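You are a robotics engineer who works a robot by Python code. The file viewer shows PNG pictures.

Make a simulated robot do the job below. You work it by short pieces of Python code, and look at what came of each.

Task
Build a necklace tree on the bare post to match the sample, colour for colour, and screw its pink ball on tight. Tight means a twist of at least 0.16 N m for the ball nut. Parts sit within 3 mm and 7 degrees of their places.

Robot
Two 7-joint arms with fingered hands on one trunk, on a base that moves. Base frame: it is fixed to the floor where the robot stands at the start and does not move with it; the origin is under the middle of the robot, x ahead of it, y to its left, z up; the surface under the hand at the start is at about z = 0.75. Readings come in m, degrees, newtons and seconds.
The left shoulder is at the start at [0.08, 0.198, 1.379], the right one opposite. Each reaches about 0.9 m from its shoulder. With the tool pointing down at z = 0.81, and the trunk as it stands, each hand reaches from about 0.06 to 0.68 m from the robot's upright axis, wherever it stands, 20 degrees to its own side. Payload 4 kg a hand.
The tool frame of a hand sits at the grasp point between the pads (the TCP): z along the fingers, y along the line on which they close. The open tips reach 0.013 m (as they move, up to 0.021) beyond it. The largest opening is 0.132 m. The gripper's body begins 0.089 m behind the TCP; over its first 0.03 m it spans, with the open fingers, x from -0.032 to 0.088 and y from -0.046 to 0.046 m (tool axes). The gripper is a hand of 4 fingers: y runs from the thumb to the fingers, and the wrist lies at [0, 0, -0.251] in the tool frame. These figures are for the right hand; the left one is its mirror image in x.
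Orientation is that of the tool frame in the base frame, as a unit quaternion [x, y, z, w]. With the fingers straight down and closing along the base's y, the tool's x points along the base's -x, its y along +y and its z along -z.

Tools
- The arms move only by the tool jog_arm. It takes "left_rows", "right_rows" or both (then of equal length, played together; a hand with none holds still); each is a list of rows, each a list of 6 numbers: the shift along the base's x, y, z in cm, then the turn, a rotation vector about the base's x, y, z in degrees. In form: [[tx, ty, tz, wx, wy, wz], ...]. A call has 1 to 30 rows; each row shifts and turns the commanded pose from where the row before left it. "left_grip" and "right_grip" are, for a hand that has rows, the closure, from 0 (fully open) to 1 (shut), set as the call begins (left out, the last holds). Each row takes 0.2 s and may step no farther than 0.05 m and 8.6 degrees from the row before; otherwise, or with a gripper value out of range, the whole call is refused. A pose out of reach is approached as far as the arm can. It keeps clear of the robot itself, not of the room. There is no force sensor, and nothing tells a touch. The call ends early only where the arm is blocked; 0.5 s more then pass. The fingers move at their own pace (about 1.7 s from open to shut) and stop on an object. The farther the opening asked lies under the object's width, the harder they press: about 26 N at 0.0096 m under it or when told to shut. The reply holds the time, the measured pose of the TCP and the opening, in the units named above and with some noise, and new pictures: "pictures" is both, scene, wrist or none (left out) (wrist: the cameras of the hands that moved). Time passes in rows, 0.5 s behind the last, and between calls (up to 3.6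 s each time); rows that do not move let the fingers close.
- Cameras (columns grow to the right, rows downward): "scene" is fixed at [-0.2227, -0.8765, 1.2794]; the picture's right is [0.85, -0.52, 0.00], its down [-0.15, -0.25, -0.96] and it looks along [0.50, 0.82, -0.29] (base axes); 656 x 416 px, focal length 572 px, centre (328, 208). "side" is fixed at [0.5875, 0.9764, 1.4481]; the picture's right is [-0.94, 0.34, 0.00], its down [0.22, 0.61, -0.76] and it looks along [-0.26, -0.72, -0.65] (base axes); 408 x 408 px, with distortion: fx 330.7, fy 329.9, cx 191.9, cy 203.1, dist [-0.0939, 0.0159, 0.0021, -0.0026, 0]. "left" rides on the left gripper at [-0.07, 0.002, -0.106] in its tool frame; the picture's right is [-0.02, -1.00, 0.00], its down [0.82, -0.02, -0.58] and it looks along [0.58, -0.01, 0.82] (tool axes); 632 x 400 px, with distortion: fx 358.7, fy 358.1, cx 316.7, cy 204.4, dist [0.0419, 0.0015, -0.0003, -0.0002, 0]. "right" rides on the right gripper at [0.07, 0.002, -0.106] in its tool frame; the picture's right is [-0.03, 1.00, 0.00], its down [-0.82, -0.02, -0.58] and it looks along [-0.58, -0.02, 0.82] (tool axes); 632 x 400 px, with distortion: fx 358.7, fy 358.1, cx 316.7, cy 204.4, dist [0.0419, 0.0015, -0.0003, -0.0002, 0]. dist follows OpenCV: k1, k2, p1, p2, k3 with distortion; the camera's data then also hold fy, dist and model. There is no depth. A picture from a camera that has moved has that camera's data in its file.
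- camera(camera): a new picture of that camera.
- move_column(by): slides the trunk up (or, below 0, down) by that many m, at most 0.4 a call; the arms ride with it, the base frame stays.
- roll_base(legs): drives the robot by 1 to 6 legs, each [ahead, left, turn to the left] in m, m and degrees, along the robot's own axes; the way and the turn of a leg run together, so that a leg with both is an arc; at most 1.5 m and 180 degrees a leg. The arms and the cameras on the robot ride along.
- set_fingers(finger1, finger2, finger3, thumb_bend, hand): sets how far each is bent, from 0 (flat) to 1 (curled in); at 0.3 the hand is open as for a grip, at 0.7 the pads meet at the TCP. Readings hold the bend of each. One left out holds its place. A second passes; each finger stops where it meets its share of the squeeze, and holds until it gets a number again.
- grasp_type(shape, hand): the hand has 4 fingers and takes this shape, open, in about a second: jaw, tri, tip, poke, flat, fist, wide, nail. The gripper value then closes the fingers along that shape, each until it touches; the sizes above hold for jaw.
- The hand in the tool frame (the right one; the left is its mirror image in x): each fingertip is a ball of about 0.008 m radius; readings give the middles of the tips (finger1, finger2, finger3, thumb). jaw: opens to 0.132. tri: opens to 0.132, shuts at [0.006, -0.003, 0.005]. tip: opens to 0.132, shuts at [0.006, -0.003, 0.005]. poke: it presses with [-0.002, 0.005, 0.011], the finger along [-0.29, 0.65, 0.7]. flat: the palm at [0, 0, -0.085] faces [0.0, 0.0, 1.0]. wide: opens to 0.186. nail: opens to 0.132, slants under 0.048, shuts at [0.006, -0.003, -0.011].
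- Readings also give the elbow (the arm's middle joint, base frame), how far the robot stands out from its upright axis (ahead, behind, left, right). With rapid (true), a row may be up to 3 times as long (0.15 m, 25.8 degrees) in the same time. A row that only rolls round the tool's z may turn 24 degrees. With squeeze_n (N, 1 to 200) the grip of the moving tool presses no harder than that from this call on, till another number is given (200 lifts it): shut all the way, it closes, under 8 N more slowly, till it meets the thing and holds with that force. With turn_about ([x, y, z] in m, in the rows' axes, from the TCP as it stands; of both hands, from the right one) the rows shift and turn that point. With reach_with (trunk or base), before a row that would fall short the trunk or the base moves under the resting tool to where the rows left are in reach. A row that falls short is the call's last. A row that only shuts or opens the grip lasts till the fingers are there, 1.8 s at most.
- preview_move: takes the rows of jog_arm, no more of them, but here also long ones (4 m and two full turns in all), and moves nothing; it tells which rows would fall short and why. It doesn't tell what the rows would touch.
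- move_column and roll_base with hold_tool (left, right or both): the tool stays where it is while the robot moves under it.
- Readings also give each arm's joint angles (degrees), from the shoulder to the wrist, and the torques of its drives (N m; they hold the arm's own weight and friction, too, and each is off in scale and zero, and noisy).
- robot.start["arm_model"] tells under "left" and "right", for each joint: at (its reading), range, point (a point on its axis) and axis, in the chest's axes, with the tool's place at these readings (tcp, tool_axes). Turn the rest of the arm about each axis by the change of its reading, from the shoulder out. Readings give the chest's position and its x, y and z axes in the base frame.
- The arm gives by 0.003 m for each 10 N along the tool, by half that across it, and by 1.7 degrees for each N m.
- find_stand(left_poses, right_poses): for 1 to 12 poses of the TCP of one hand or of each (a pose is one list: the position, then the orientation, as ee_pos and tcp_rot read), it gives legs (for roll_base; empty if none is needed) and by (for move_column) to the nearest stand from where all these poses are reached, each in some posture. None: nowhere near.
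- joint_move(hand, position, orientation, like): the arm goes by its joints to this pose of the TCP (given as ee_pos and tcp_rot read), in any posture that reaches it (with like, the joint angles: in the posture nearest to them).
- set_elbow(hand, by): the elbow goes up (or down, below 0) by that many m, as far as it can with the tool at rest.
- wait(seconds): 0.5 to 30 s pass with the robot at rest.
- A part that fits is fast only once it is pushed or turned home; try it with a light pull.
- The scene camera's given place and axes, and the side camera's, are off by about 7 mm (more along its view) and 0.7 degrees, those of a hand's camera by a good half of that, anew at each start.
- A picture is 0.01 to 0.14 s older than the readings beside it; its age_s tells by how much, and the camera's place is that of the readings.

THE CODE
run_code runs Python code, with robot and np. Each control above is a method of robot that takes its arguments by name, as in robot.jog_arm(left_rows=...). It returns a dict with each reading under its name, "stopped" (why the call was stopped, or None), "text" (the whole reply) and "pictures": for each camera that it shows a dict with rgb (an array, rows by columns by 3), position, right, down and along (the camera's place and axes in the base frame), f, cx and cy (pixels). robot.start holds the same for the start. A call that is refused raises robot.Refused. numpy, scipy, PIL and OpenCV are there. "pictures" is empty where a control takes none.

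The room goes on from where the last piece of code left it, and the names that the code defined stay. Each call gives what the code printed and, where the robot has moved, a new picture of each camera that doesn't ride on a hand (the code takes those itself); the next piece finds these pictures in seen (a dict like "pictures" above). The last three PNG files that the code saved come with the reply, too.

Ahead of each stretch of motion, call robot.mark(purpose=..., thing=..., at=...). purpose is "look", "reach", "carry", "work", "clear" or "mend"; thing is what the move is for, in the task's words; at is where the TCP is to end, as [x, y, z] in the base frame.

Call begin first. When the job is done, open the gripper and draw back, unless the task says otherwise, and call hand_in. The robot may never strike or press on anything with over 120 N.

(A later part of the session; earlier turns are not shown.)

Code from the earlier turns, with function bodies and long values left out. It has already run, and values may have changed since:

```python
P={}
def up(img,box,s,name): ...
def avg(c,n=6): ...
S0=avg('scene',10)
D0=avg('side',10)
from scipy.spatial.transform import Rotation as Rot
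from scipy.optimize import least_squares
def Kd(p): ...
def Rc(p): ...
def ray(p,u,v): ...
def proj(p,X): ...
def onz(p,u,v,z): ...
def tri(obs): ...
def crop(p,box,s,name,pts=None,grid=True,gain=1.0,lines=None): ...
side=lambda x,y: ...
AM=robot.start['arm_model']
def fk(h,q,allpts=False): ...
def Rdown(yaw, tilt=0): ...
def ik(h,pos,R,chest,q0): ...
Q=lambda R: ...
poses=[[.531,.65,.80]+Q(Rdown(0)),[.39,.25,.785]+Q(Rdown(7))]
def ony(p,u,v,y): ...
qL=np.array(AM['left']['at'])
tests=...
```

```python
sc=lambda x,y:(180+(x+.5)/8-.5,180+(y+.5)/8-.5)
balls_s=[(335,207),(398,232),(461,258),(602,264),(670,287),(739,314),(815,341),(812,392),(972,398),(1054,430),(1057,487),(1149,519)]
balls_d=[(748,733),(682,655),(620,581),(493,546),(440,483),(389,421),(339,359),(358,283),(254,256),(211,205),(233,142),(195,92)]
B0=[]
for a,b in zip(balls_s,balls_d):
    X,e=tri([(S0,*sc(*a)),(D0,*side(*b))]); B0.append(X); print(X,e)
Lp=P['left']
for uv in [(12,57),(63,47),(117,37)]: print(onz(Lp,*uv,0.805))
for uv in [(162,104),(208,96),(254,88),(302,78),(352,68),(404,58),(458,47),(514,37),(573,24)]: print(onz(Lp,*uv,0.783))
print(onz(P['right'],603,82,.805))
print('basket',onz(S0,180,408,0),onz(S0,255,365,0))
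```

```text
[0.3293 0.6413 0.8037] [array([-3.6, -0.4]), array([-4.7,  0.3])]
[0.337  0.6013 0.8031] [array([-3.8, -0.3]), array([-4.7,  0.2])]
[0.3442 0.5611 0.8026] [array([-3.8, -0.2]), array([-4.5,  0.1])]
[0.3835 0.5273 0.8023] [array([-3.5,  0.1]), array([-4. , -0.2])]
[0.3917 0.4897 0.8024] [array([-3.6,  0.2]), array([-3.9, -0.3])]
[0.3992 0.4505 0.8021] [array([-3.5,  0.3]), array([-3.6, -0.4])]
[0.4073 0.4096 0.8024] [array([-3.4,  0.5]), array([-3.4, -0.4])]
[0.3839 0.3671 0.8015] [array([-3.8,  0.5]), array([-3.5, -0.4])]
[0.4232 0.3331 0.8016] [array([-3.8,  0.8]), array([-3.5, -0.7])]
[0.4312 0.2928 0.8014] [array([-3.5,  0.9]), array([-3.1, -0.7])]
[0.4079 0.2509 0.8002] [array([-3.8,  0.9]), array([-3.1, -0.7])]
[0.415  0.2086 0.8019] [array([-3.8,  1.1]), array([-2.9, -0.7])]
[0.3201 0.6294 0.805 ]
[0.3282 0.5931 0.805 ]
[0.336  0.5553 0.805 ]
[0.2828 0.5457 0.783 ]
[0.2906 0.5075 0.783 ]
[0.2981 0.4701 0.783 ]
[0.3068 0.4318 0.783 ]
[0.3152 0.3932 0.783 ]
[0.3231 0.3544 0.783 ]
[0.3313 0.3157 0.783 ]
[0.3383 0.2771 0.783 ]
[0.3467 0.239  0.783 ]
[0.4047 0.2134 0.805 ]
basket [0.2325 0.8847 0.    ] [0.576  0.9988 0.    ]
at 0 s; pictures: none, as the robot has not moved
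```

```python
def ikbest(h,p,R,ch):
    best=None; lo,hi=np.array(AM[h]['range']).T
    for q7 in (-120,0,120):
      for q1 in (-40,40):
        q0=np.array([q1,10,50,50,45,-120,q7],float) if h=='left' else np.array([q1,10,50,50,130,120,q7],float)
        q,e=ik(h,np.array(p),R,ch,q0)
        if best is None or e<best[1]-.01: best=(q,e)
    return best
tests={'slvB':([.531,.65,.80],0,0),'rackR':([.375,.22,.785],11,0),'rackRhi':([.375,.22,.90],11,0),'top':([.54,-.166,1.02],0,0),'far':([.59,-.21,.83],-40,0),'nearhi':([.49,-.13,1.0],140,0),'tilt60':([.54,-.166,.79],-45,60),'tilt60hi':([.54,-.166,1.01],-45,60)}
for dx,dy,dz in [(.1,0,-.05),(.13,0,-.05),(.15,0,-.05),(.15,0,0)]:
    ch=np.array([dx,dy,1.379+dz]); print(dx,dy,dz)
    for k,(p,yw,tl) in tests.items():
        R=Rdown(yw,-tl)
        q,e=ikbest('left',p,R,ch)
        print('   ',k,np.round(q),round(e,1),R[:,2].round(2))
```

```text
0.1 0 -0.05
    slvB [ 52.  48.   8.  21.  27. -92.  65.] 0.0 [ 0.  0. -1.]
    rackR [   7.  -59.   59.   89.   35. -109.  129.] 0.0 [ 0.  0. -1.]
    rackRhi [   7.  -65.   69.  103.   52. -137.  146.] 0.0 [ 0.  0. -1.]
    top [ -45.   17.   62.   37.   67. -156. -158.] 0.0 [ 0.  0. -1.]
    far [-45.  45.  23.  10.  28. -93. 123.] 0.0 [ 0.  0. -1.]
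    nearhi [ -46.   -7.   94.   21.   53. -138.  -31.] 0.0 [ 0.  0. -1.]
    tilt60 [ -45.  -35.   80.   15.  -99.   -0. -171.] 0.0 [ 0.61 -0.61 -0.5 ]
    tilt60hi [-45. -34.  55.  92.  17. -63. 107.] 0.0 [ 0.61 -0.61 -0.5 ]
0.13 0 -0.05
    slvB [ 55.  37.  20.  24.  30. -98.  65.] 0.0 [ 0.  0. -1.]
    rackR [   8.  -63.   56.   96.   34. -107.  127.] 0.0 [ 0.  0. -1.]
    rackRhi [   8.  -65.   59.  114.   54. -140.  147.] 0.0 [ 0.  0. -1.]
    top [ -48.   10.   69.   37.   68. -157. -154.] 0.0 [ 0.  0. -1.]
    far [-47.  33.  38.   9.  29. -96. 126.] 0.0 [ 0.  0. -1.]
    nearhi [ -49.  -13.   94.   30.   57. -145.  -23.] 0.0 [ 0.  0. -1.]
    tilt60 [ -50.  -41.   83.   18.  -94.   -5. -171.] 0.0 [ 0.61 -0.61 -0.5 ]
    tilt60hi [-50. -35.  51. 100.  13. -65. 113.] 0.0 [ 0.61 -0.61 -0.5 ]
0.15 0 -0.05
    slvB [  56.   31.   26.   27.   31. -100.   65.] 0.0 [ 0.  0. -1.]
    rackR [   9.  -65.   52.  100.   33. -106.  125.] 0.0 [ 0.  0. -1.]
    rackRhi [   9.  -65.   53.  121.   54. -140.  146.] 0.0 [ 0.  0. -1.]
    top [ -49.    6.   74.   36.   69. -158. -152.] 0.0 [ 0.  0. -1.]
    far [-48.  27.  45.   9.  30. -98. 128.] 0.0 [ 0.  0. -1.]
    nearhi [ -51.  -17.   94.   36.   60. -148.  -18.] 0.0 [ 0.  0. -1.]
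    tilt60 [ -53.  -44.   84.   20.  -91.   -8. -171.] 0.0 [ 0.61 -0.61 -0.5 ]
    tilt60hi [-53. -36.  47. 104.  10. -66. 117.] 0.0 [ 0.61 -0.61 -0.5 ]
0.15 0 0
    slvB [ 56.  42.   9.  22.  25. -87.  59.] 0.0 [ 0.  0. -1.]
    rackR [  9. -60.  48.  92.  29. -96. 121.] 0.0 [ 0.  0. -1.]
    rackRhi [   9.  -65.   51.  114.   43. -124.  135.] 0.0 [ 0.  0. -1.]
    top [ -49.    6.   61.   48.   63. -152. -157.] 0.0 [ 0.  0. -1.]
    far [-48.  33.  29.  12.  26. -90. 125.] 0.0 [ 0.  0. -1.]
    nearhi [ -51.  -19.   91.   34.   50. -134.  -29.] 0.0 [ 0.  0. -1.]
    tilt60 [ -53.  -32.   58.   33.  -91.   -8. -171.] 0.0 [ 0.61 -0.61 -0.5 ]
    tilt60hi [-53. -35.  41. 101.   6. -56. 115.] 0.0 [ 0.61 -0.61 -0.5 ]
at 0 s; pictures: none, as the robot has not moved
```

```python
LOG=[]
last=None
def rd(r):
    global last
    last=r; return r
robot.mark(purpose="reach",thing="white sleeve (stand from which parts and post are in reach)",at=[0.471,0.421,0.966])
r=rd(robot.roll_base(legs=[[0.15,0,0]]))
print(r['text'])
def snap(c,n=5,tag=''):
    rs=[robot.camera(camera=c) for i in range(n)]
    ims=[x['pictures'][c] for x in rs]
    p=dict(ims[-1]); p['rgb']=np.clip(np.mean([i['rgb'].astype(float) for i in ims],0)+.5,0,255).astype(np.uint8)
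    for k in ('position','right','down','along'): p[k]=np.mean([i[k] for i in ims],0)
    U,_,Vt=np.linalg.svd(Rc(p)); p['right'],p['down'],p['along']=U@Vt
    p['cam']=c; p['tag']=tag; p['rs']=[{k:v for k,v in x.items() if k not in('pictures','text')} for x in rs]
    p['pos_all']=np.array([i['position'] for i in ims])
    LOG.append(p); return p
L1=snap('left');R1=snap('right')
print(L1['rs'][0].keys()); print(L1['pos_all'])
crop(L1,(0,0,632,400),2,'a.png');crop(R1,(0,0,632,400),2,'b.png')
```

```text
time_s: 2.9
left_ee_pos: [0.4667, 0.4227, 0.965]
left_tcp_rot: [-0.002, 1.0, -0.001, -0.001]
left_gripper_width: 0.1319
left_shape: jaw
left_bend: [0.3, 0.3, 0.3, 0.3]
left_fingertips: [[-0.0173, 0.074, 0.0051], [0.0176, 0.0738, 0.0046], [0.0177, -0.0737, 0.005], [-0.0186, -0.0736, 0.0048]]
left_joint angles: [43.0, -37.0, 75.2, 74.7, 60.5, -148.5, 107.6]
left_joint torques: [0.42, 4.77, 9.75, 5.68, 0.16, -0.1, -0.07]
left_elbow: [0.2498, 0.2194, 1.1316]
right_ee_pos: [0.5362, 0.0122, 0.9663]
right_tcp_rot: [-0.002, 1.0, -0.001, -0.001]
right_gripper_width: 0.1318
right_shape: jaw
right_bend: [0.3, 0.3, 0.3, 0.3]
right_fingertips: [[0.0182, 0.0747, 0.0051], [-0.0179, 0.0735, 0.0046], [-0.0181, -0.0748, 0.0052], [0.018, -0.0739, 0.0049]]
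right_joint angles: [-34.0, -16.6, 54.8, 79.9, 105.1, 164.6, 49.2]
right_joint torques: [-0.99, 8.75, 10.4, 5.88, 0.01, -0.15, 0.0]
right_elbow: [0.2987, -0.1492, 1.1062]
trunk travel left (down, up): [-0.785, 0.055]
robot x, y, heading: [0.1489, -0.0, 0.3]
stands out: [0.45, 0.275, 0.504, 0.304]
chest position: [0.1514, 0.0004, 1.3764]
chest axes: [[1.0, 0.0037, -0.0022], [-0.0037, 1.0, -0.0009], [0.0022, 0.0009, 1.0]]
dict_keys(['stopped', 'taken'])
[[0.5371 0.4236 1.0722]
 [0.5371 0.4236 1.0722]
 [0.5371 0.4236 1.0722]
 [0.5371 0.4236 1.0722]
 [0.5371 0.4236 1.0722]]
at 3 s; pictures: scene, side, a.png, b.png
```

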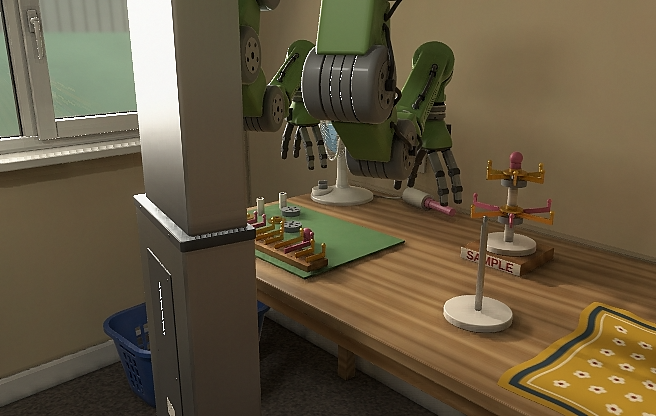

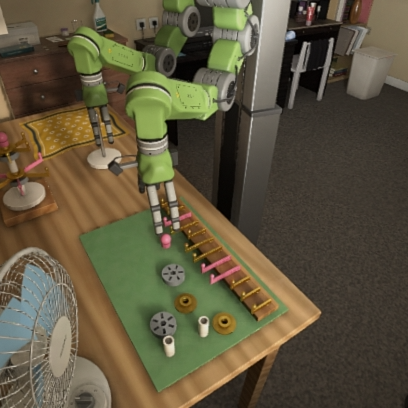

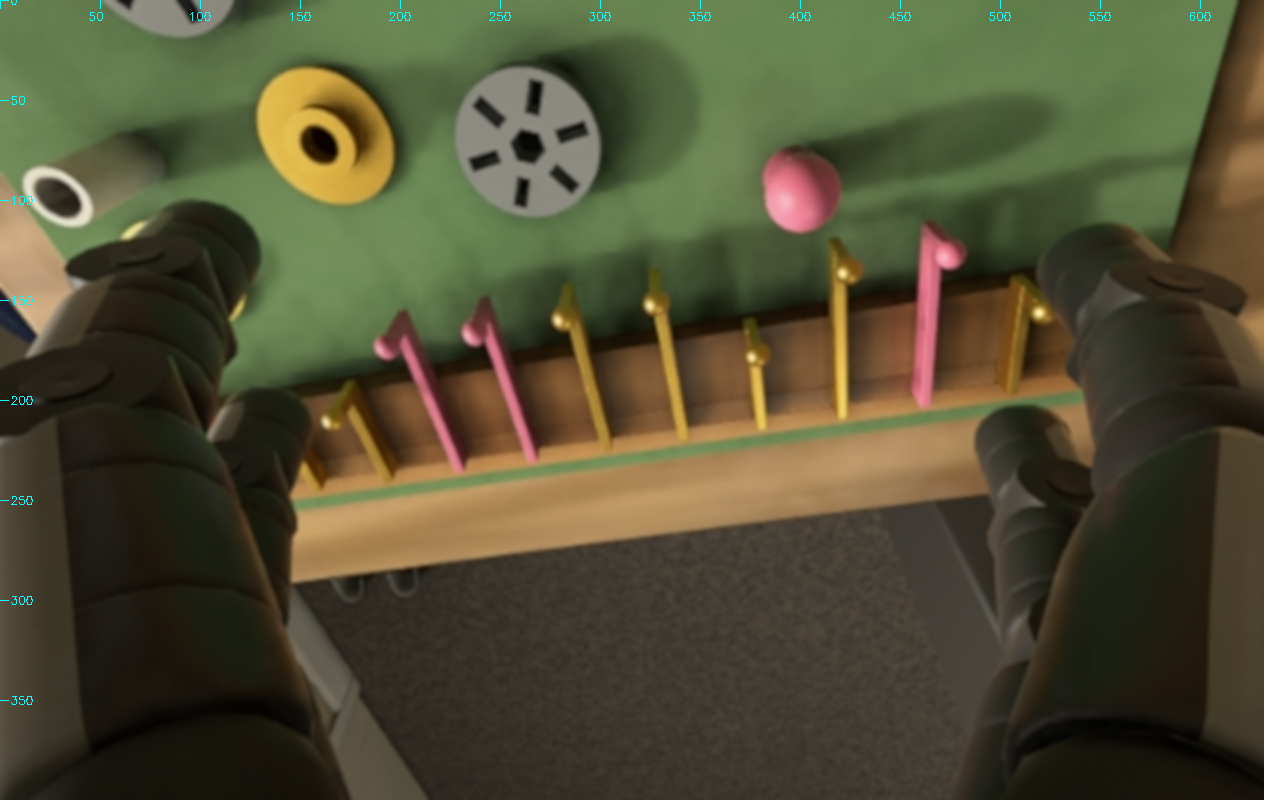

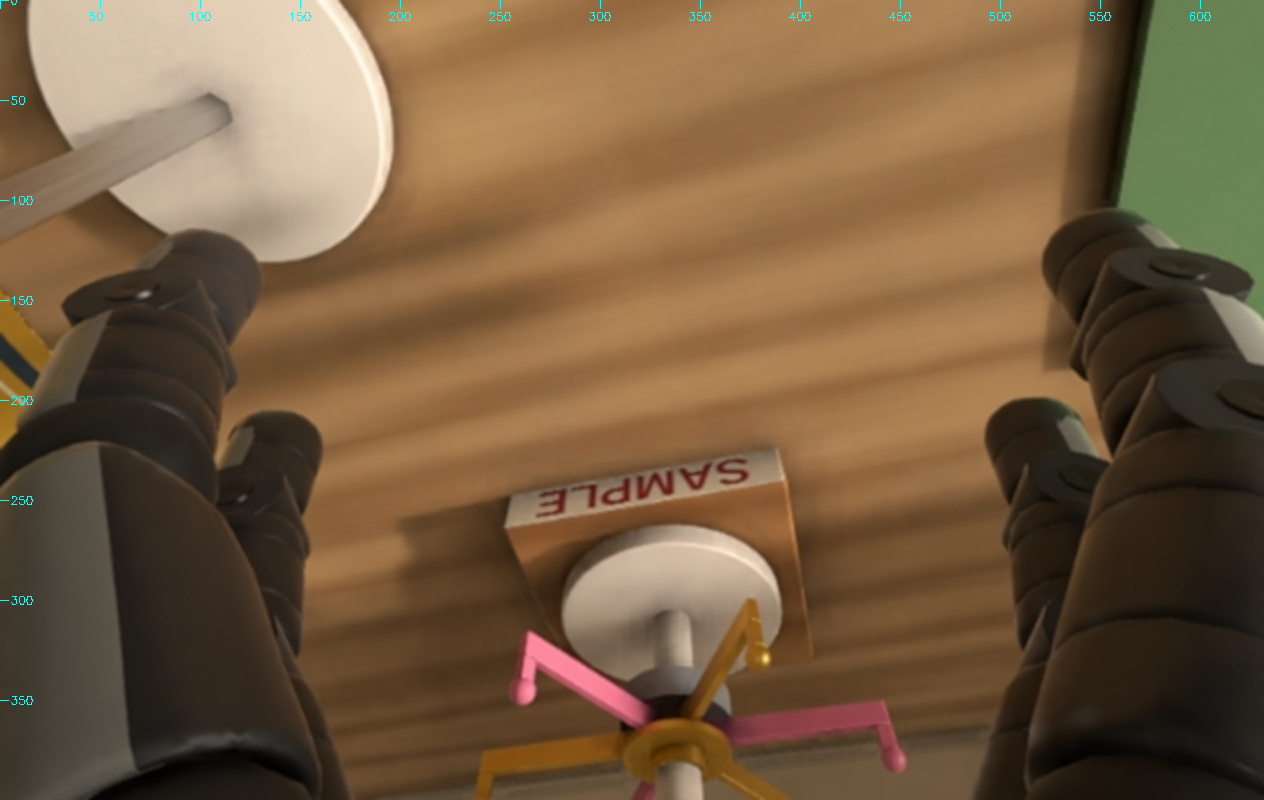

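```python
print(robot.camera(camera='left')['text'])
crop(L1,(120,20,310,120),7,'a.png',gain=1.3)
crop(R1,(230,290,460,400),6,'b.png',gain=1.2)
crop(R1,(0,0,200,140),6,'c.png',gain=1.0)
print({k:v for k,v in R1.items() if k in('position','right','down','along')})
print({k:v for k,v in L1.items() if k in('position','right','down','along')})
```

```text
taken
{'position': array([0.4681, 0.0137, 1.071 ]), 'right': array([ 0.0225,  0.9997, -0.0015]), 'down': array([ 0.8179, -0.0176,  0.5751]), 'along': array([ 0.5749, -0.0141, -0.8181])}
{'position': array([0.5371, 0.4236, 1.0722]), 'right': array([ 0.0289, -0.9996,  0.0017]), 'down': array([-0.8134, -0.0226,  0.5812]), 'along': array([-0.5809, -0.0182, -0.8138])}
at 3 s; pictures: a.png, b.png, c.png
```

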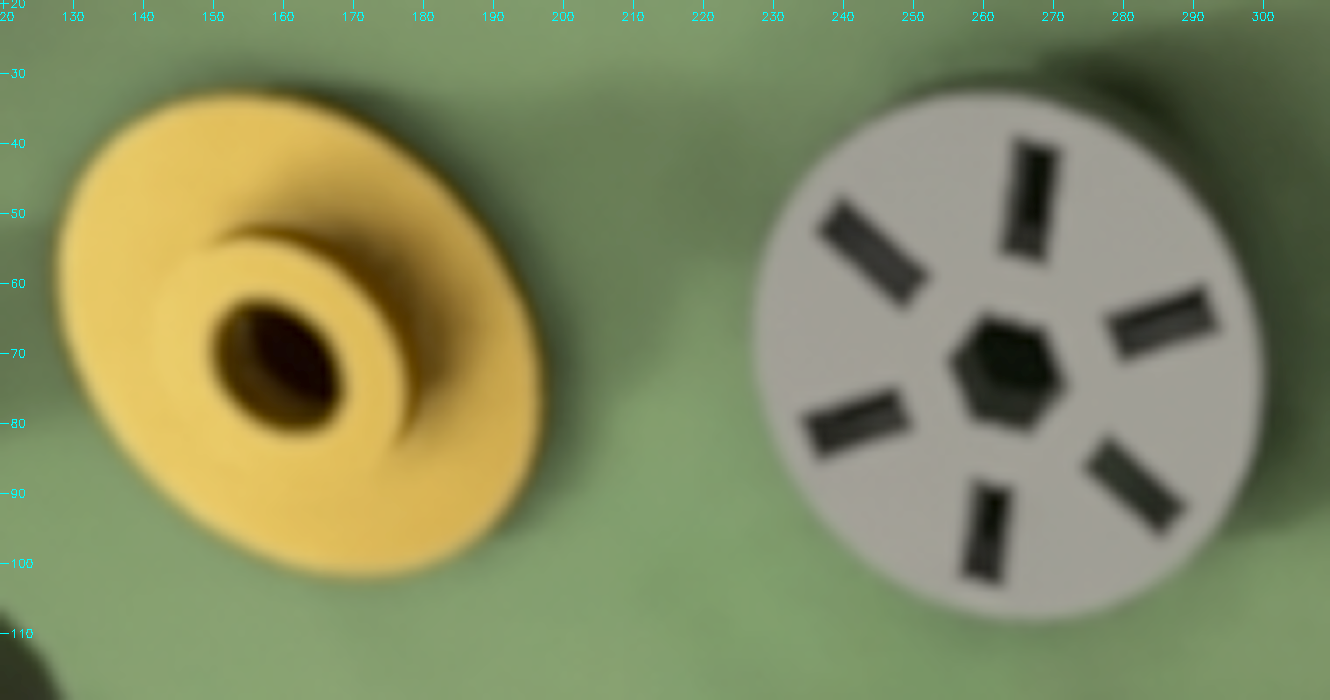

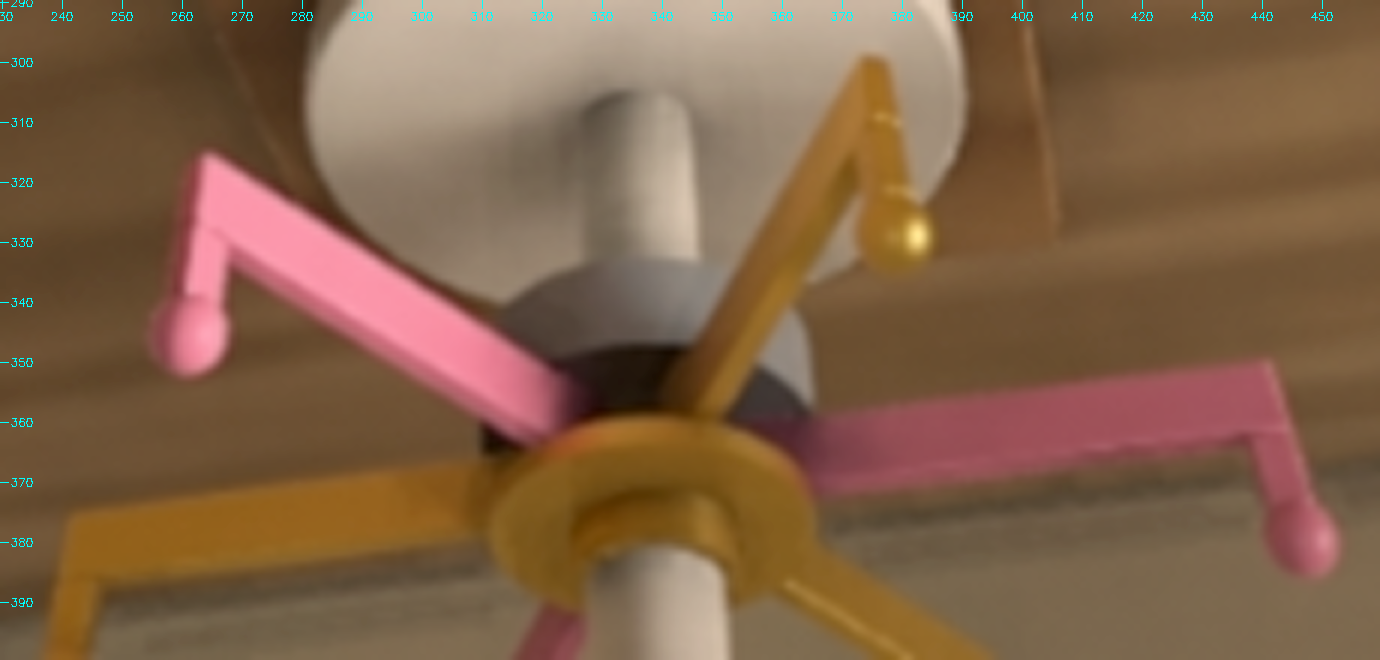

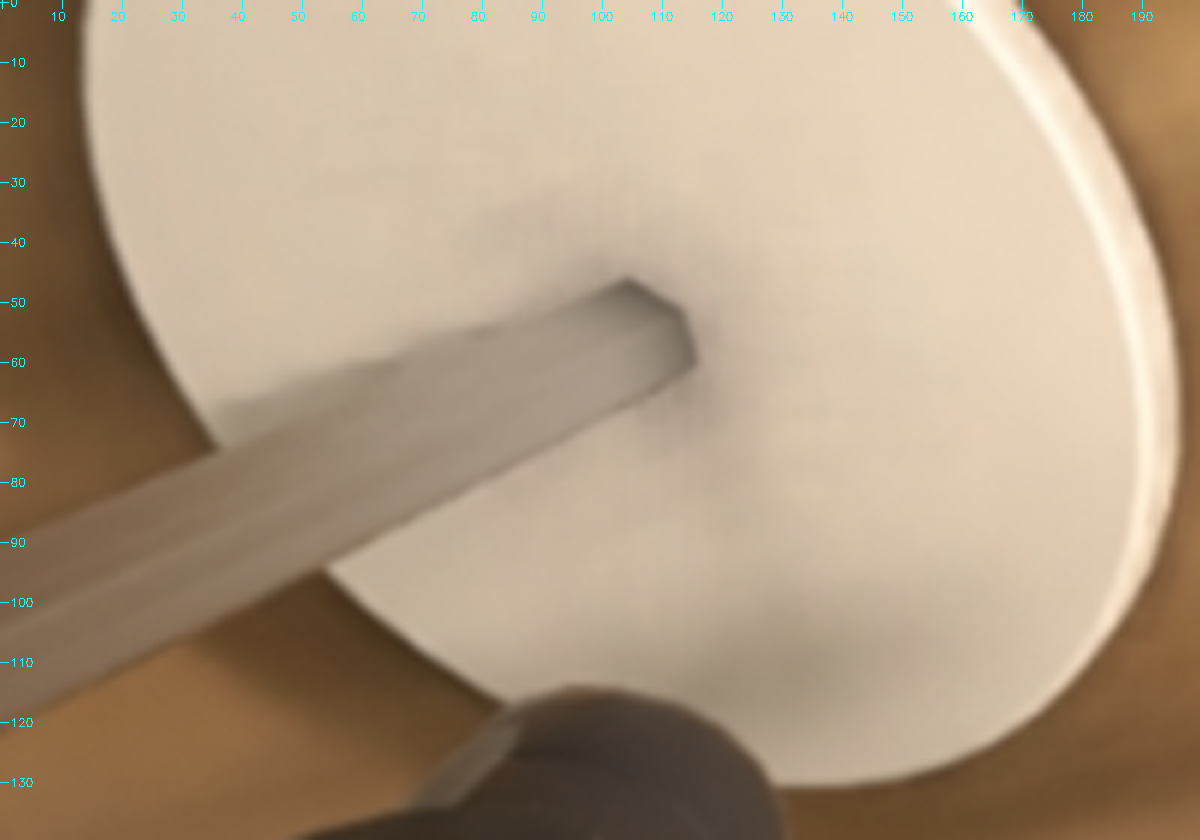

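```python
import time
from scipy.spatial.transform import Slerp
V=[onz(R1,*uv,0.764) for uv in [(104.5,46.2),(112.8,51.3),(115.8,60.0)]]
print(V,[ (np.linalg.norm(V[i+1]-V[i]),np.degrees(np.arctan2(*(V[i+1]-V[i])[1::-1]))) for i in range(2)])
# commanded pose kept as (pos, yaw, tilt) ; tilt>0: camera side goes UP, fingers point toward camera's side
def Rh(h,yaw,tilt=0,roll=0):
    s=-1 if h=='left' else 1
    return Rdown(yaw,s*tilt)@Rot.from_euler('x',roll,degrees=True).as_matrix()
CMD={'left':np.array([0.4672,0.4222,0.966,0.2,0,0]),'right':np.array([0.5372,0.0125,0.966,0.2,0,0])}
def mkrows(h,wps,start=None,vmax=0.045,wmax=8.2,blend=0.03,ease=True,nmin=1):
    """wps: list of [x,y,z,yaw,tilt(,roll)] ; rounded polyline with eased ends"""
    s0=CMD[h] if start is None else start
    W=[np.array(s0,float)]+[np.r_[w,np.zeros(6-len(w))] for w in wps]
    def dist(a,b): return max(np.linalg.norm(a[:3]-b[:3])/vmax,np.linalg.norm(a[3:]-b[3:])/wmax)
    pts=[W[0]]
    for i in range(1,len(W)-1):
        a,b,c=W[i-1],W[i],W[i+1]
        la=np.linalg.norm(a[:3]-b[:3]); lc=np.linalg.norm(c[:3]-b[:3])
        bl=min(blend,.45*la,.45*lc)
        if bl<1e-4: pts.append(b); continue
        p0=b+(a-b)*bl/la; p2=b+(c-b)*bl/lc
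        for t in np.linspace(0,1,9): pts.append((1-t)**2*p0+2*t*(1-t)*b+t*t*p2)
    pts.append(W[-1]); pts=np.array(pts)
    s=np.r_[0,np.cumsum([dist(pts[i],pts[i+1])+1e-9 for i in range(len(pts)-1)])]
    T=s[-1]
    n=max(nmin,int(np.ceil(T+(1.0 if ease and T>1.5 else 0))))
    w=np.ones(n)
    if ease and n>=3: w[0]=.5;w[-1]=.5
    ss=np.r_[0,np.cumsum(w)]/w.sum()*T
    path=np.array([np.interp(ss,s,pts[:,k]) for k in range(6)]).T
    rows=[]
    for a,b in zip(path[:-1],path[1:]):
        dR=Rot.from_matrix(Rh(h,*b[3:])@Rh(h,*a[3:]).T).as_rotvec(degrees=True)
        rows.append([float(x) for x in np.r_[(b[:3]-a[:3])*100,dR]])
    return rows,path
def prev(h,wps,**k):
    rows,path=mkrows(h,wps,**k)
    if len(rows)>30:
        idx=np.unique(np.linspace(0,len(rows),31).round().astype(int)); pp=path[idx]
        rows=[[float(x) for x in np.r_[(b[:3]-a[:3])*100,Rot.from_matrix(Rh(h,*b[3:])@Rh(h,*a[3:]).T).as_rotvec(degrees=True)]] for a,b in zip(pp[:-1],pp[1:])]
    print(len(path)-1,'rows;',robot.preview_move(**{h+'_rows':rows})['text'])
READ=[]
def brief(r,h):
    print(h,'t',r['time_s'],'pos',r[h+'_ee_pos'],'cmd',CMD[h].round(4),'w',r[h+'_gripper_width'],'q',r[h+'_joint angles'],'stop',r['stopped'])
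def go(h,wps,grip=None,squeeze=None,pics=None,pre=0,post=0,quiet=False,**k):
    rows,path=mkrows(h,wps,**k)
    rows=[[0.]*6]*pre+rows+[[0.]*6]*post
    path=np.vstack([path[:1]]*pre+[path]+[path[-1:]]*post)
    i=0
    while i<len(rows):
        ch=rows[i:i+30]; a={h+'_rows':ch}
        if grip is not None and i==0: a[h+'_grip']=float(grip)
        if squeeze is not None and i==0: a['squeeze_n']=squeeze
        if pics and i+30>=len(rows): a['pictures']=pics
        r=rd(robot.jog_arm(**a)); i+=len(ch); CMD[h]=path[i].copy()
        READ.append((h,CMD[h].copy(),{k:v for k,v in r.items() if k!='pictures'}))
        if r['stopped']: print('STOPPED',r['text']); break
    if not quiet: brief(r,h)
    return r
post=np.array([.538,-.166])
CH=np.array([.1514,.0004,1.377])
for az in (270,285,300):
    a=np.radians(az); p=np.r_[post+.19*np.array([np.cos(a),np.sin(a)]),.935]
    R=Rh('right',az-180,-40)
    print(az,p,R[:,2],R[:,0],ikbest('right',p,R,CH))
    prev('right',[[.53,-.03,1.03,10,0],[.53,-.16,1.04,45,0],[p[0],p[1]+.03,1.02,az-190,-30],[*p,az-180,-40]])
```

```text
[array([ 0.5282, -0.1548,  0.764 ]), array([ 0.532 , -0.1497,  0.764 ]), array([ 0.5384, -0.1497,  0.764 ])] [(np.float64(0.006261784086150734), np.float64(53.51654180099026)), (np.float64(0.006474542314162651), np.float64(-0.01338915260277084))]
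270 [ 0.538 -0.356  0.935] [ 0.      0.6428 -0.766 ] [-0.     -0.766  -0.6428] (array([  46.0481,   -8.9767,   70.212 ,   29.056 ,  136.8478,  163.    , -111.659 ]), np.float64(0.00012514817453648742))
15 rows; right hand would fall short: row 9, 10, 11, 12, 13, 14, 15 (row 9: the arm would meet the robot's body; short by 0.029 m and 8.0 degrees; another posture of the arm reaches the last pose; with reach_with the robot looks for a place from which the rows are in reach)
right fingertips at the last pose, as now bent (base frame): [[0.462, -0.368, 0.92], [0.462, -0.34, 0.943], [0.61, -0.34, 0.943], [0.61, -0.368, 0.92]]
285 [ 0.5872 -0.3495  0.935 ] [-0.1664  0.6209 -0.766 ] [ 0.1983 -0.7399 -0.6428] (array([  37.6198,   11.0769,   57.8305,   16.9284,  135.3709,  159.9417, -117.7031]), np.float64(0.00011792361449353082))
16 rows; right hand would fall short: row 9, 10, 11, 12, 13, 14, 15, 16 (row 9: the arm would meet the robot's body; short by 0.02 m and 7.0 degrees; another posture of the arm reaches the last pose; with reach_with the robot looks for a place from which the rows are in reach)
right fingertips at the last pose, as now bent (base frame): [[0.516, -0.38, 0.92], [0.509, -0.353, 0.943], [0.652, -0.315, 0.943], [0.659, -0.342, 0.92]]
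300 [ 0.633  -0.3305  0.935 ] [-0.3214  0.5567 -0.766 ] [ 0.383  -0.6634 -0.6428] (array([  29.3779,   32.055 ,   37.2836,   11.9195,  134.8809,  155.2567, -122.3937]), np.float64(0.00016168096676365913))
18 rows; right hand would fall short: row 10, 11, 12, 13, 14, 15, 16, 17, 18 (row 10: the arm would meet the robot's body; short by 0.019 m and 8.0 degrees; another posture of the arm reaches the last pose; with reach_with the robot looks for a place from which the rows are in reach)
right fingertips at the last pose, as now bent (base frame): [[0.572, -0.378, 0.92], [0.559, -0.354, 0.943], [0.687, -0.28, 0.943], [0.701, -0.304, 0.92]]
at 3 s; pictures: scene, side
```

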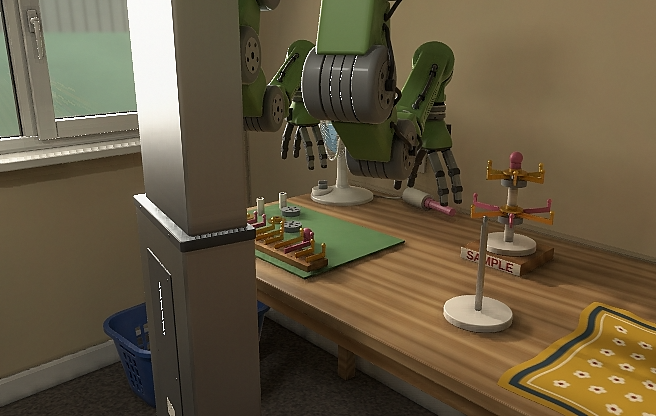

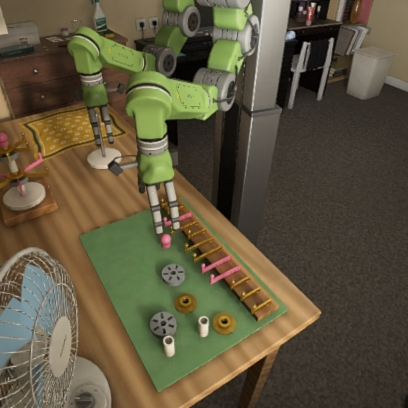

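```python
post=np.array([.535,-.156])
for az,tl,z in ((285,-35,.925),(275,-35,.925),(265,-35,.925),(285,-25,.91)):
    a=np.radians(az); p=np.r_[post+.195*np.array([np.cos(a),np.sin(a)]),z]
    print(az,p,ikbest('right',p,Rh('right',az-180,tl),CH)[0].round())
    prev('right',[[.54,-.03,1.01,5,-8],[.545,-.15,1.015,25,-15],[p[0],p[1]+.05,.99,az-215,-20],[*p,az-180,tl]])
```

```text
285 [ 0.5855 -0.3444  0.925 ] [  36.    5.   59.   26.  135.  158. -114.]
16 rows; every row is in reach
right fingertips at the last pose, as now bent (base frame): [[0.515, -0.376, 0.911], [0.508, -0.348, 0.931], [0.651, -0.309, 0.931], [0.658, -0.338, 0.911]]
275 [ 0.552  -0.3503  0.925 ] [  41.   -7.   65.   35.  136.  160. -110.]
14 rows; right hand would fall short: row 6 (row 6: the arm would meet the robot's body; short by 0.016 m and 4.0 degrees; another posture of the arm reaches the last pose; with reach_with the robot looks for a place from which the rows are in reach)
right fingertips at the last pose, as now bent (base frame): [[0.477, -0.37, 0.911], [0.475, -0.34, 0.931], [0.622, -0.328, 0.931], [0.625, -0.357, 0.911]]
265 [ 0.518  -0.3503  0.925 ] [  47.  -19.   69.   46.  136.  162. -106.]
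13 rows; right hand would fall short: row 6 (row 6: the arm would meet the robot's body; short by 0.031 m and 5.0 degrees; another posture of the arm reaches the last pose; with reach_with the robot looks for a place from which the rows are in reach)
right fingertips at the last pose, as now bent (base frame): [[0.441, -0.357, 0.911], [0.444, -0.327, 0.931], [0.591, -0.34, 0.931], [0.589, -0.37, 0.911]]
285 [ 0.5855 -0.3444  0.91  ] [  33.   -3.   56.   43.  134.  152. -107.]
15 rows; every row is in reach
right fingertips at the last pose, as now bent (base frame): [[0.516, -0.378, 0.898], [0.507, -0.347, 0.913], [0.65, -0.308, 0.913], [0.659, -0.34, 0.898]]
at 3 s; pictures: scene, side
```

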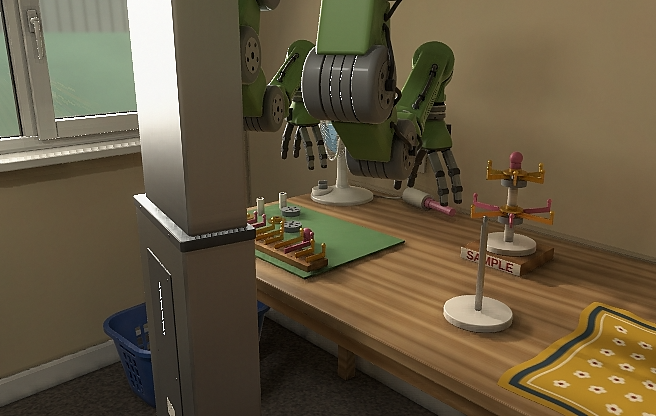

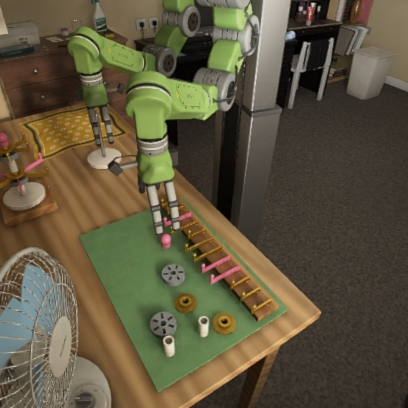

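```python
a=np.radians(285); OBS=np.r_[post+.195*np.array([np.cos(a),np.sin(a)]),.925,105,-35]
robot.mark(purpose="clear",thing="right hand out of the way, to a place beside the bare post",at=list(OBS[:3]))
r=go('right',[[.54,-.03,1.01,5,-8],[.545,-.15,1.015,22,-15]],pics='wrist')
print(r['text']); print({k:v for k,v in r['pictures']['right'].items() if k!='rgb'})
R2=snap('right'); print({k:v for k,v in R2.items() if k in('position','right','down','along')})
crop(R2,(0,0,632,400),2,'a.png')
r=go('right',[[OBS[0],OBS[1]+.05,.99,70,-20],OBS],pics='wrist')
print(r['text']); print({k:v for k,v in r['pictures']['right'].items() if k!='rgb'})
R3=snap('right'); print({k:v for k,v in R3.items() if k in('position','right','down','along')})
crop(R3,(0,0,632,400),2,'b.png')
```

```text
right t 4.4 pos [0.5442, -0.1499, 1.016] cmd [  0.545  -0.15    1.015  22.    -15.      0.   ] w 0.1318 q [-4.6, -37.9, 59.6, 106.1, 123.3, 149.7, 13.9] stop None
time_s: 4.4
left_ee_pos: [0.4659, 0.4228, 0.9664]
left_tcp_rot: [-0.002, 1.0, 0.0, -0.001]
left_gripper_width: 0.1319
left_shape: jaw
left_bend: [0.3, 0.3, 0.3, 0.3]
left_fingertips: [[-0.0173, 0.074, 0.0051], [0.0176, 0.0738, 0.0046], [0.0177, -0.0737, 0.005], [-0.0186, -0.0736, 0.0048]]
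left_joint angles: [42.9, -36.9, 75.2, 74.6, 60.6, -148.5, 107.6]
left_joint torques: [-0.18, 4.91, 9.41, 5.64, 0.03, 0.01, -0.04]
left_elbow: [0.2469, 0.2175, 1.1318]
right_ee_pos: [0.5442, -0.1499, 1.016]
right_tcp_rot: [-0.187, 0.974, 0.025, 0.128]
right_gripper_width: 0.1318
right_shape: jaw
right_bend: [0.3, 0.3, 0.3, 0.3]
right_fingertips: [[0.0182, 0.0747, 0.0051], [-0.0179, 0.0735, 0.0046], [-0.0181, -0.0748, 0.0052], [0.018, -0.0739, 0.0049]]
right_joint angles: [-4.6, -37.9, 59.6, 106.1, 123.3, 149.7, 13.9]
right_joint torques: [-0.88, 3.55, 9.53, 5.31, -0.03, -0.18, -0.02]
right_elbow: [0.2245, -0.2005, 1.1027]
right joints allow a turn about the tool's z of: [170.0, -200.0]
trunk travel left (down, up): [-0.785, 0.055]
robot x, y, heading: [0.1487, -0.0, 0.3]
stands out: [0.453, 0.275, 0.504, 0.275]
chest position: [0.1488, 0.0007, 1.3754]
chest axes: [[1.0, 0.0038, -0.0007], [-0.0038, 1.0, -0.0004], [0.0007, 0.0004, 1.0]]
{'position': array([ 0.4545, -0.1836,  1.1014]), 'right': array([-0.3471,  0.9378,  0.0095]), 'down': array([0.6034, 0.2157, 0.7677]), 'along': array([ 0.7179,  0.2722, -0.6407]), 'f': 358.7, 'cx': 316.7, 'cy': 204.4, 'fy': 358.1, 'dist': array([ 0.0419,  0.0015, -0.0003, -0.0002,  0.    ]), 'model': 'radial', 'age_s': 0.021}
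{'position': array([ 0.4545, -0.1836,  1.1014]), 'right': array([-0.3471,  0.9378,  0.0094]), 'down': array([0.6034, 0.2156, 0.7677]), 'along': array([ 0.7179,  0.2722, -0.6407])}
right t 7.3 pos [0.5832, -0.344, 0.9245] cmd [  0.5855  -0.3444   0.925  105.     -35.       0.    ] w 0.1318 q [36.4, 4.4, 63.3, 20.1, 138.9, 153.0, -110.9] stop None
time_s: 7.3
left_ee_pos: [0.4658, 0.4223, 0.9666]
left_tcp_rot: [-0.002, 1.0, 0.0, -0.001]
left_gripper_width: 0.1319
left_shape: jaw
left_bend: [0.3, 0.3, 0.3, 0.3]
left_fingertips: [[-0.0173, 0.074, 0.0051], [0.0176, 0.0738, 0.0046], [0.0177, -0.0737, 0.005], [-0.0186, -0.0736, 0.0048]]
left_joint angles: [43.0, -37.1, 75.3, 74.7, 60.6, -148.5, 107.5]
left_joint torques: [-0.64, 6.14, 9.44, 5.2, 0.0, -0.05, 0.02]
left_elbow: [0.2503, 0.2202, 1.1308]
right_ee_pos: [0.5832, -0.344, 0.9245]
right_tcp_rot: [0.757, -0.58, -0.241, -0.183]
right_gripper_width: 0.1318
right_shape: jaw
right_bend: [0.3, 0.3, 0.3, 0.3]
right_fingertips: [[0.0182, 0.0747, 0.0051], [-0.0179, 0.0735, 0.0046], [-0.0181, -0.0748, 0.0052], [0.018, -0.0739, 0.0049]]
right_joint angles: [36.4, 4.4, 63.3, 20.1, 138.9, 153.0, -110.9]
right_joint torques: [-0.91, 12.86, 12.09, 5.92, 0.43, 0.31, -0.02]
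right_elbow: [0.3749, -0.3031, 1.1753]
right joints allow a turn about the tool's z of: [290.0, -70.0]
trunk travel left (down, up): [-0.785, 0.055]
robot x, y, heading: [0.1487, -0.0, 0.3]
stands out: [0.526, 0.275, 0.503, 0.546]
chest position: [0.1501, -0.0005, 1.3759]
chest axes: [[1.0, 0.0037, -0.0014], [-0.0037, 1.0, 0.0002], [0.0014, -0.0002, 1.0]]
{'position': array([ 0.6111, -0.459 ,  0.9702]), 'right': array([-0.9704, -0.241 ,  0.0181]), 'down': array([-0.0643,  0.3295,  0.942 ]), 'along': array([-0.2329,  0.9128, -0.3352]), 'f': 358.7, 'cx': 316.7, 'cy': 204.4, 'fy': 358.1, 'dist': array([ 0.0419,  0.0015, -0.0003, -0.0002,  0.    ]), 'model': 'radial', 'age_s': 0.024}
{'position': array([ 0.6111, -0.459 ,  0.9702]), 'right': array([-0.9704, -0.241 ,  0.0181]), 'down': array([-0.0643,  0.3295,  0.942 ]), 'along': array([-0.2329,  0.9129, -0.3352])}
at 7 s; pictures: scene, side, a.png, b.png
```

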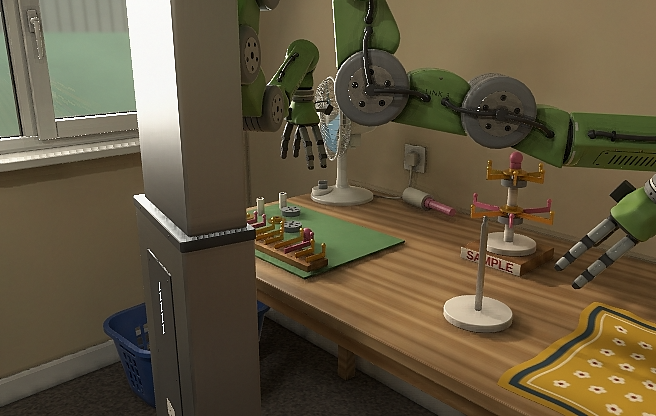

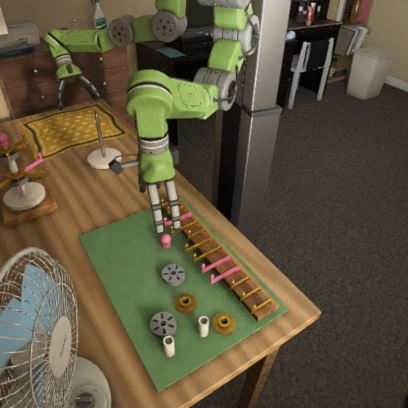

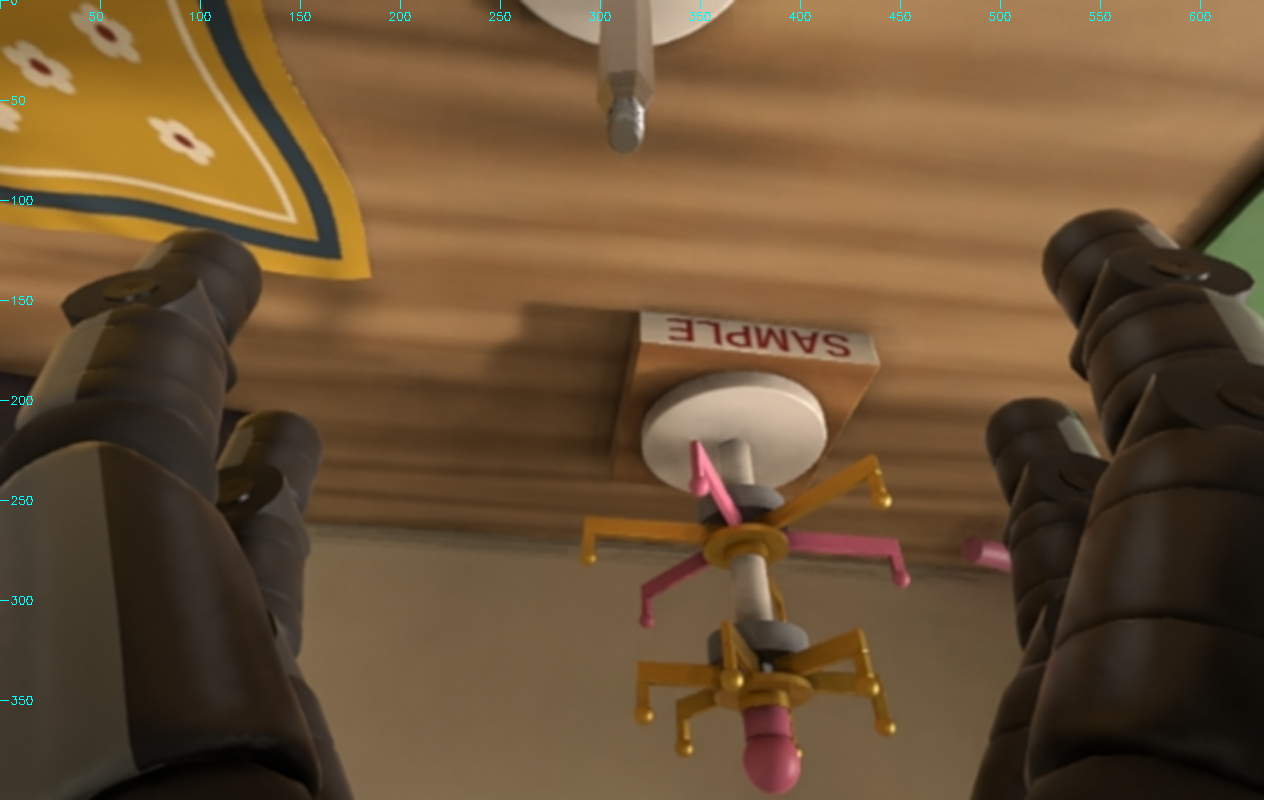

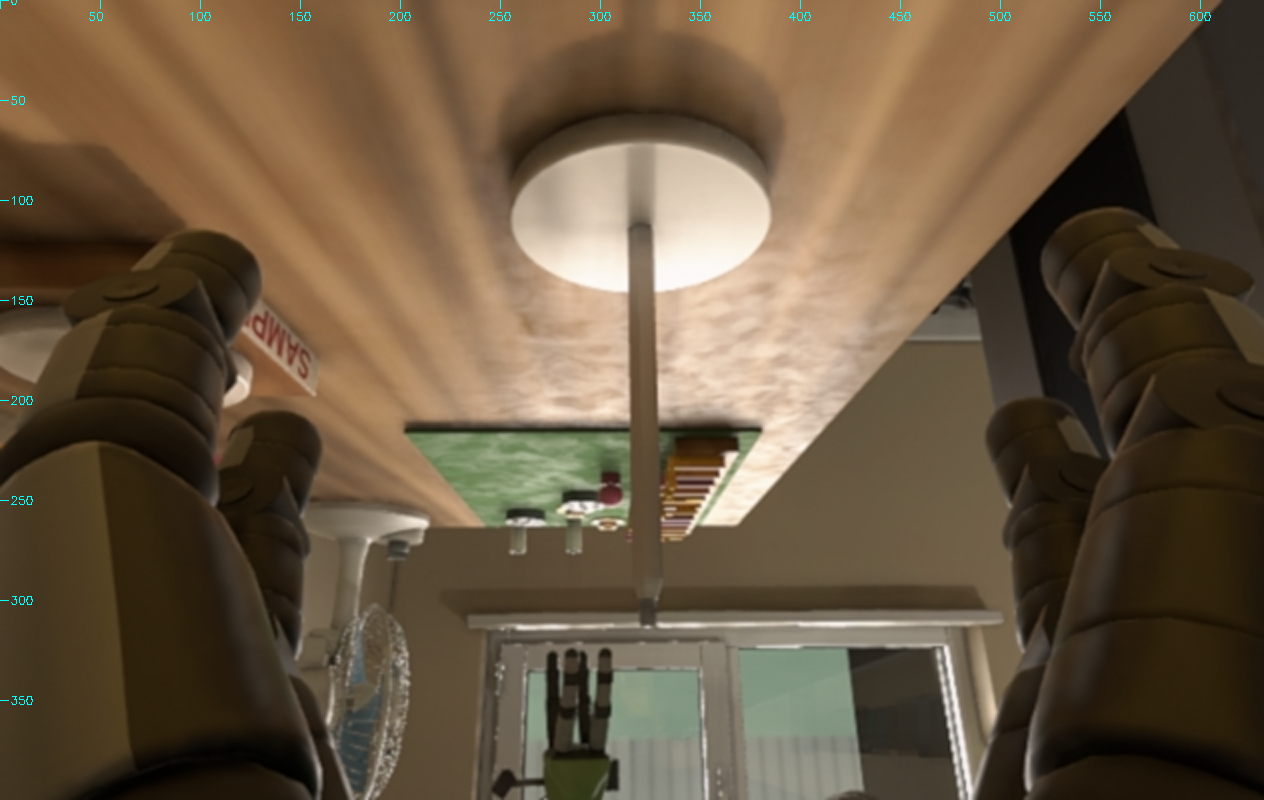

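```python
crop(R2,(280,0,350,90),10,'a.png',gain=1.2)
crop(R2,(280,180,470,400),5,'b.png',gain=1.2)
crop(R3,(290,260,350,330),12,'c.png',gain=1.4)
```

```text
at 7 s; pictures: a.png, b.png, c.png
```

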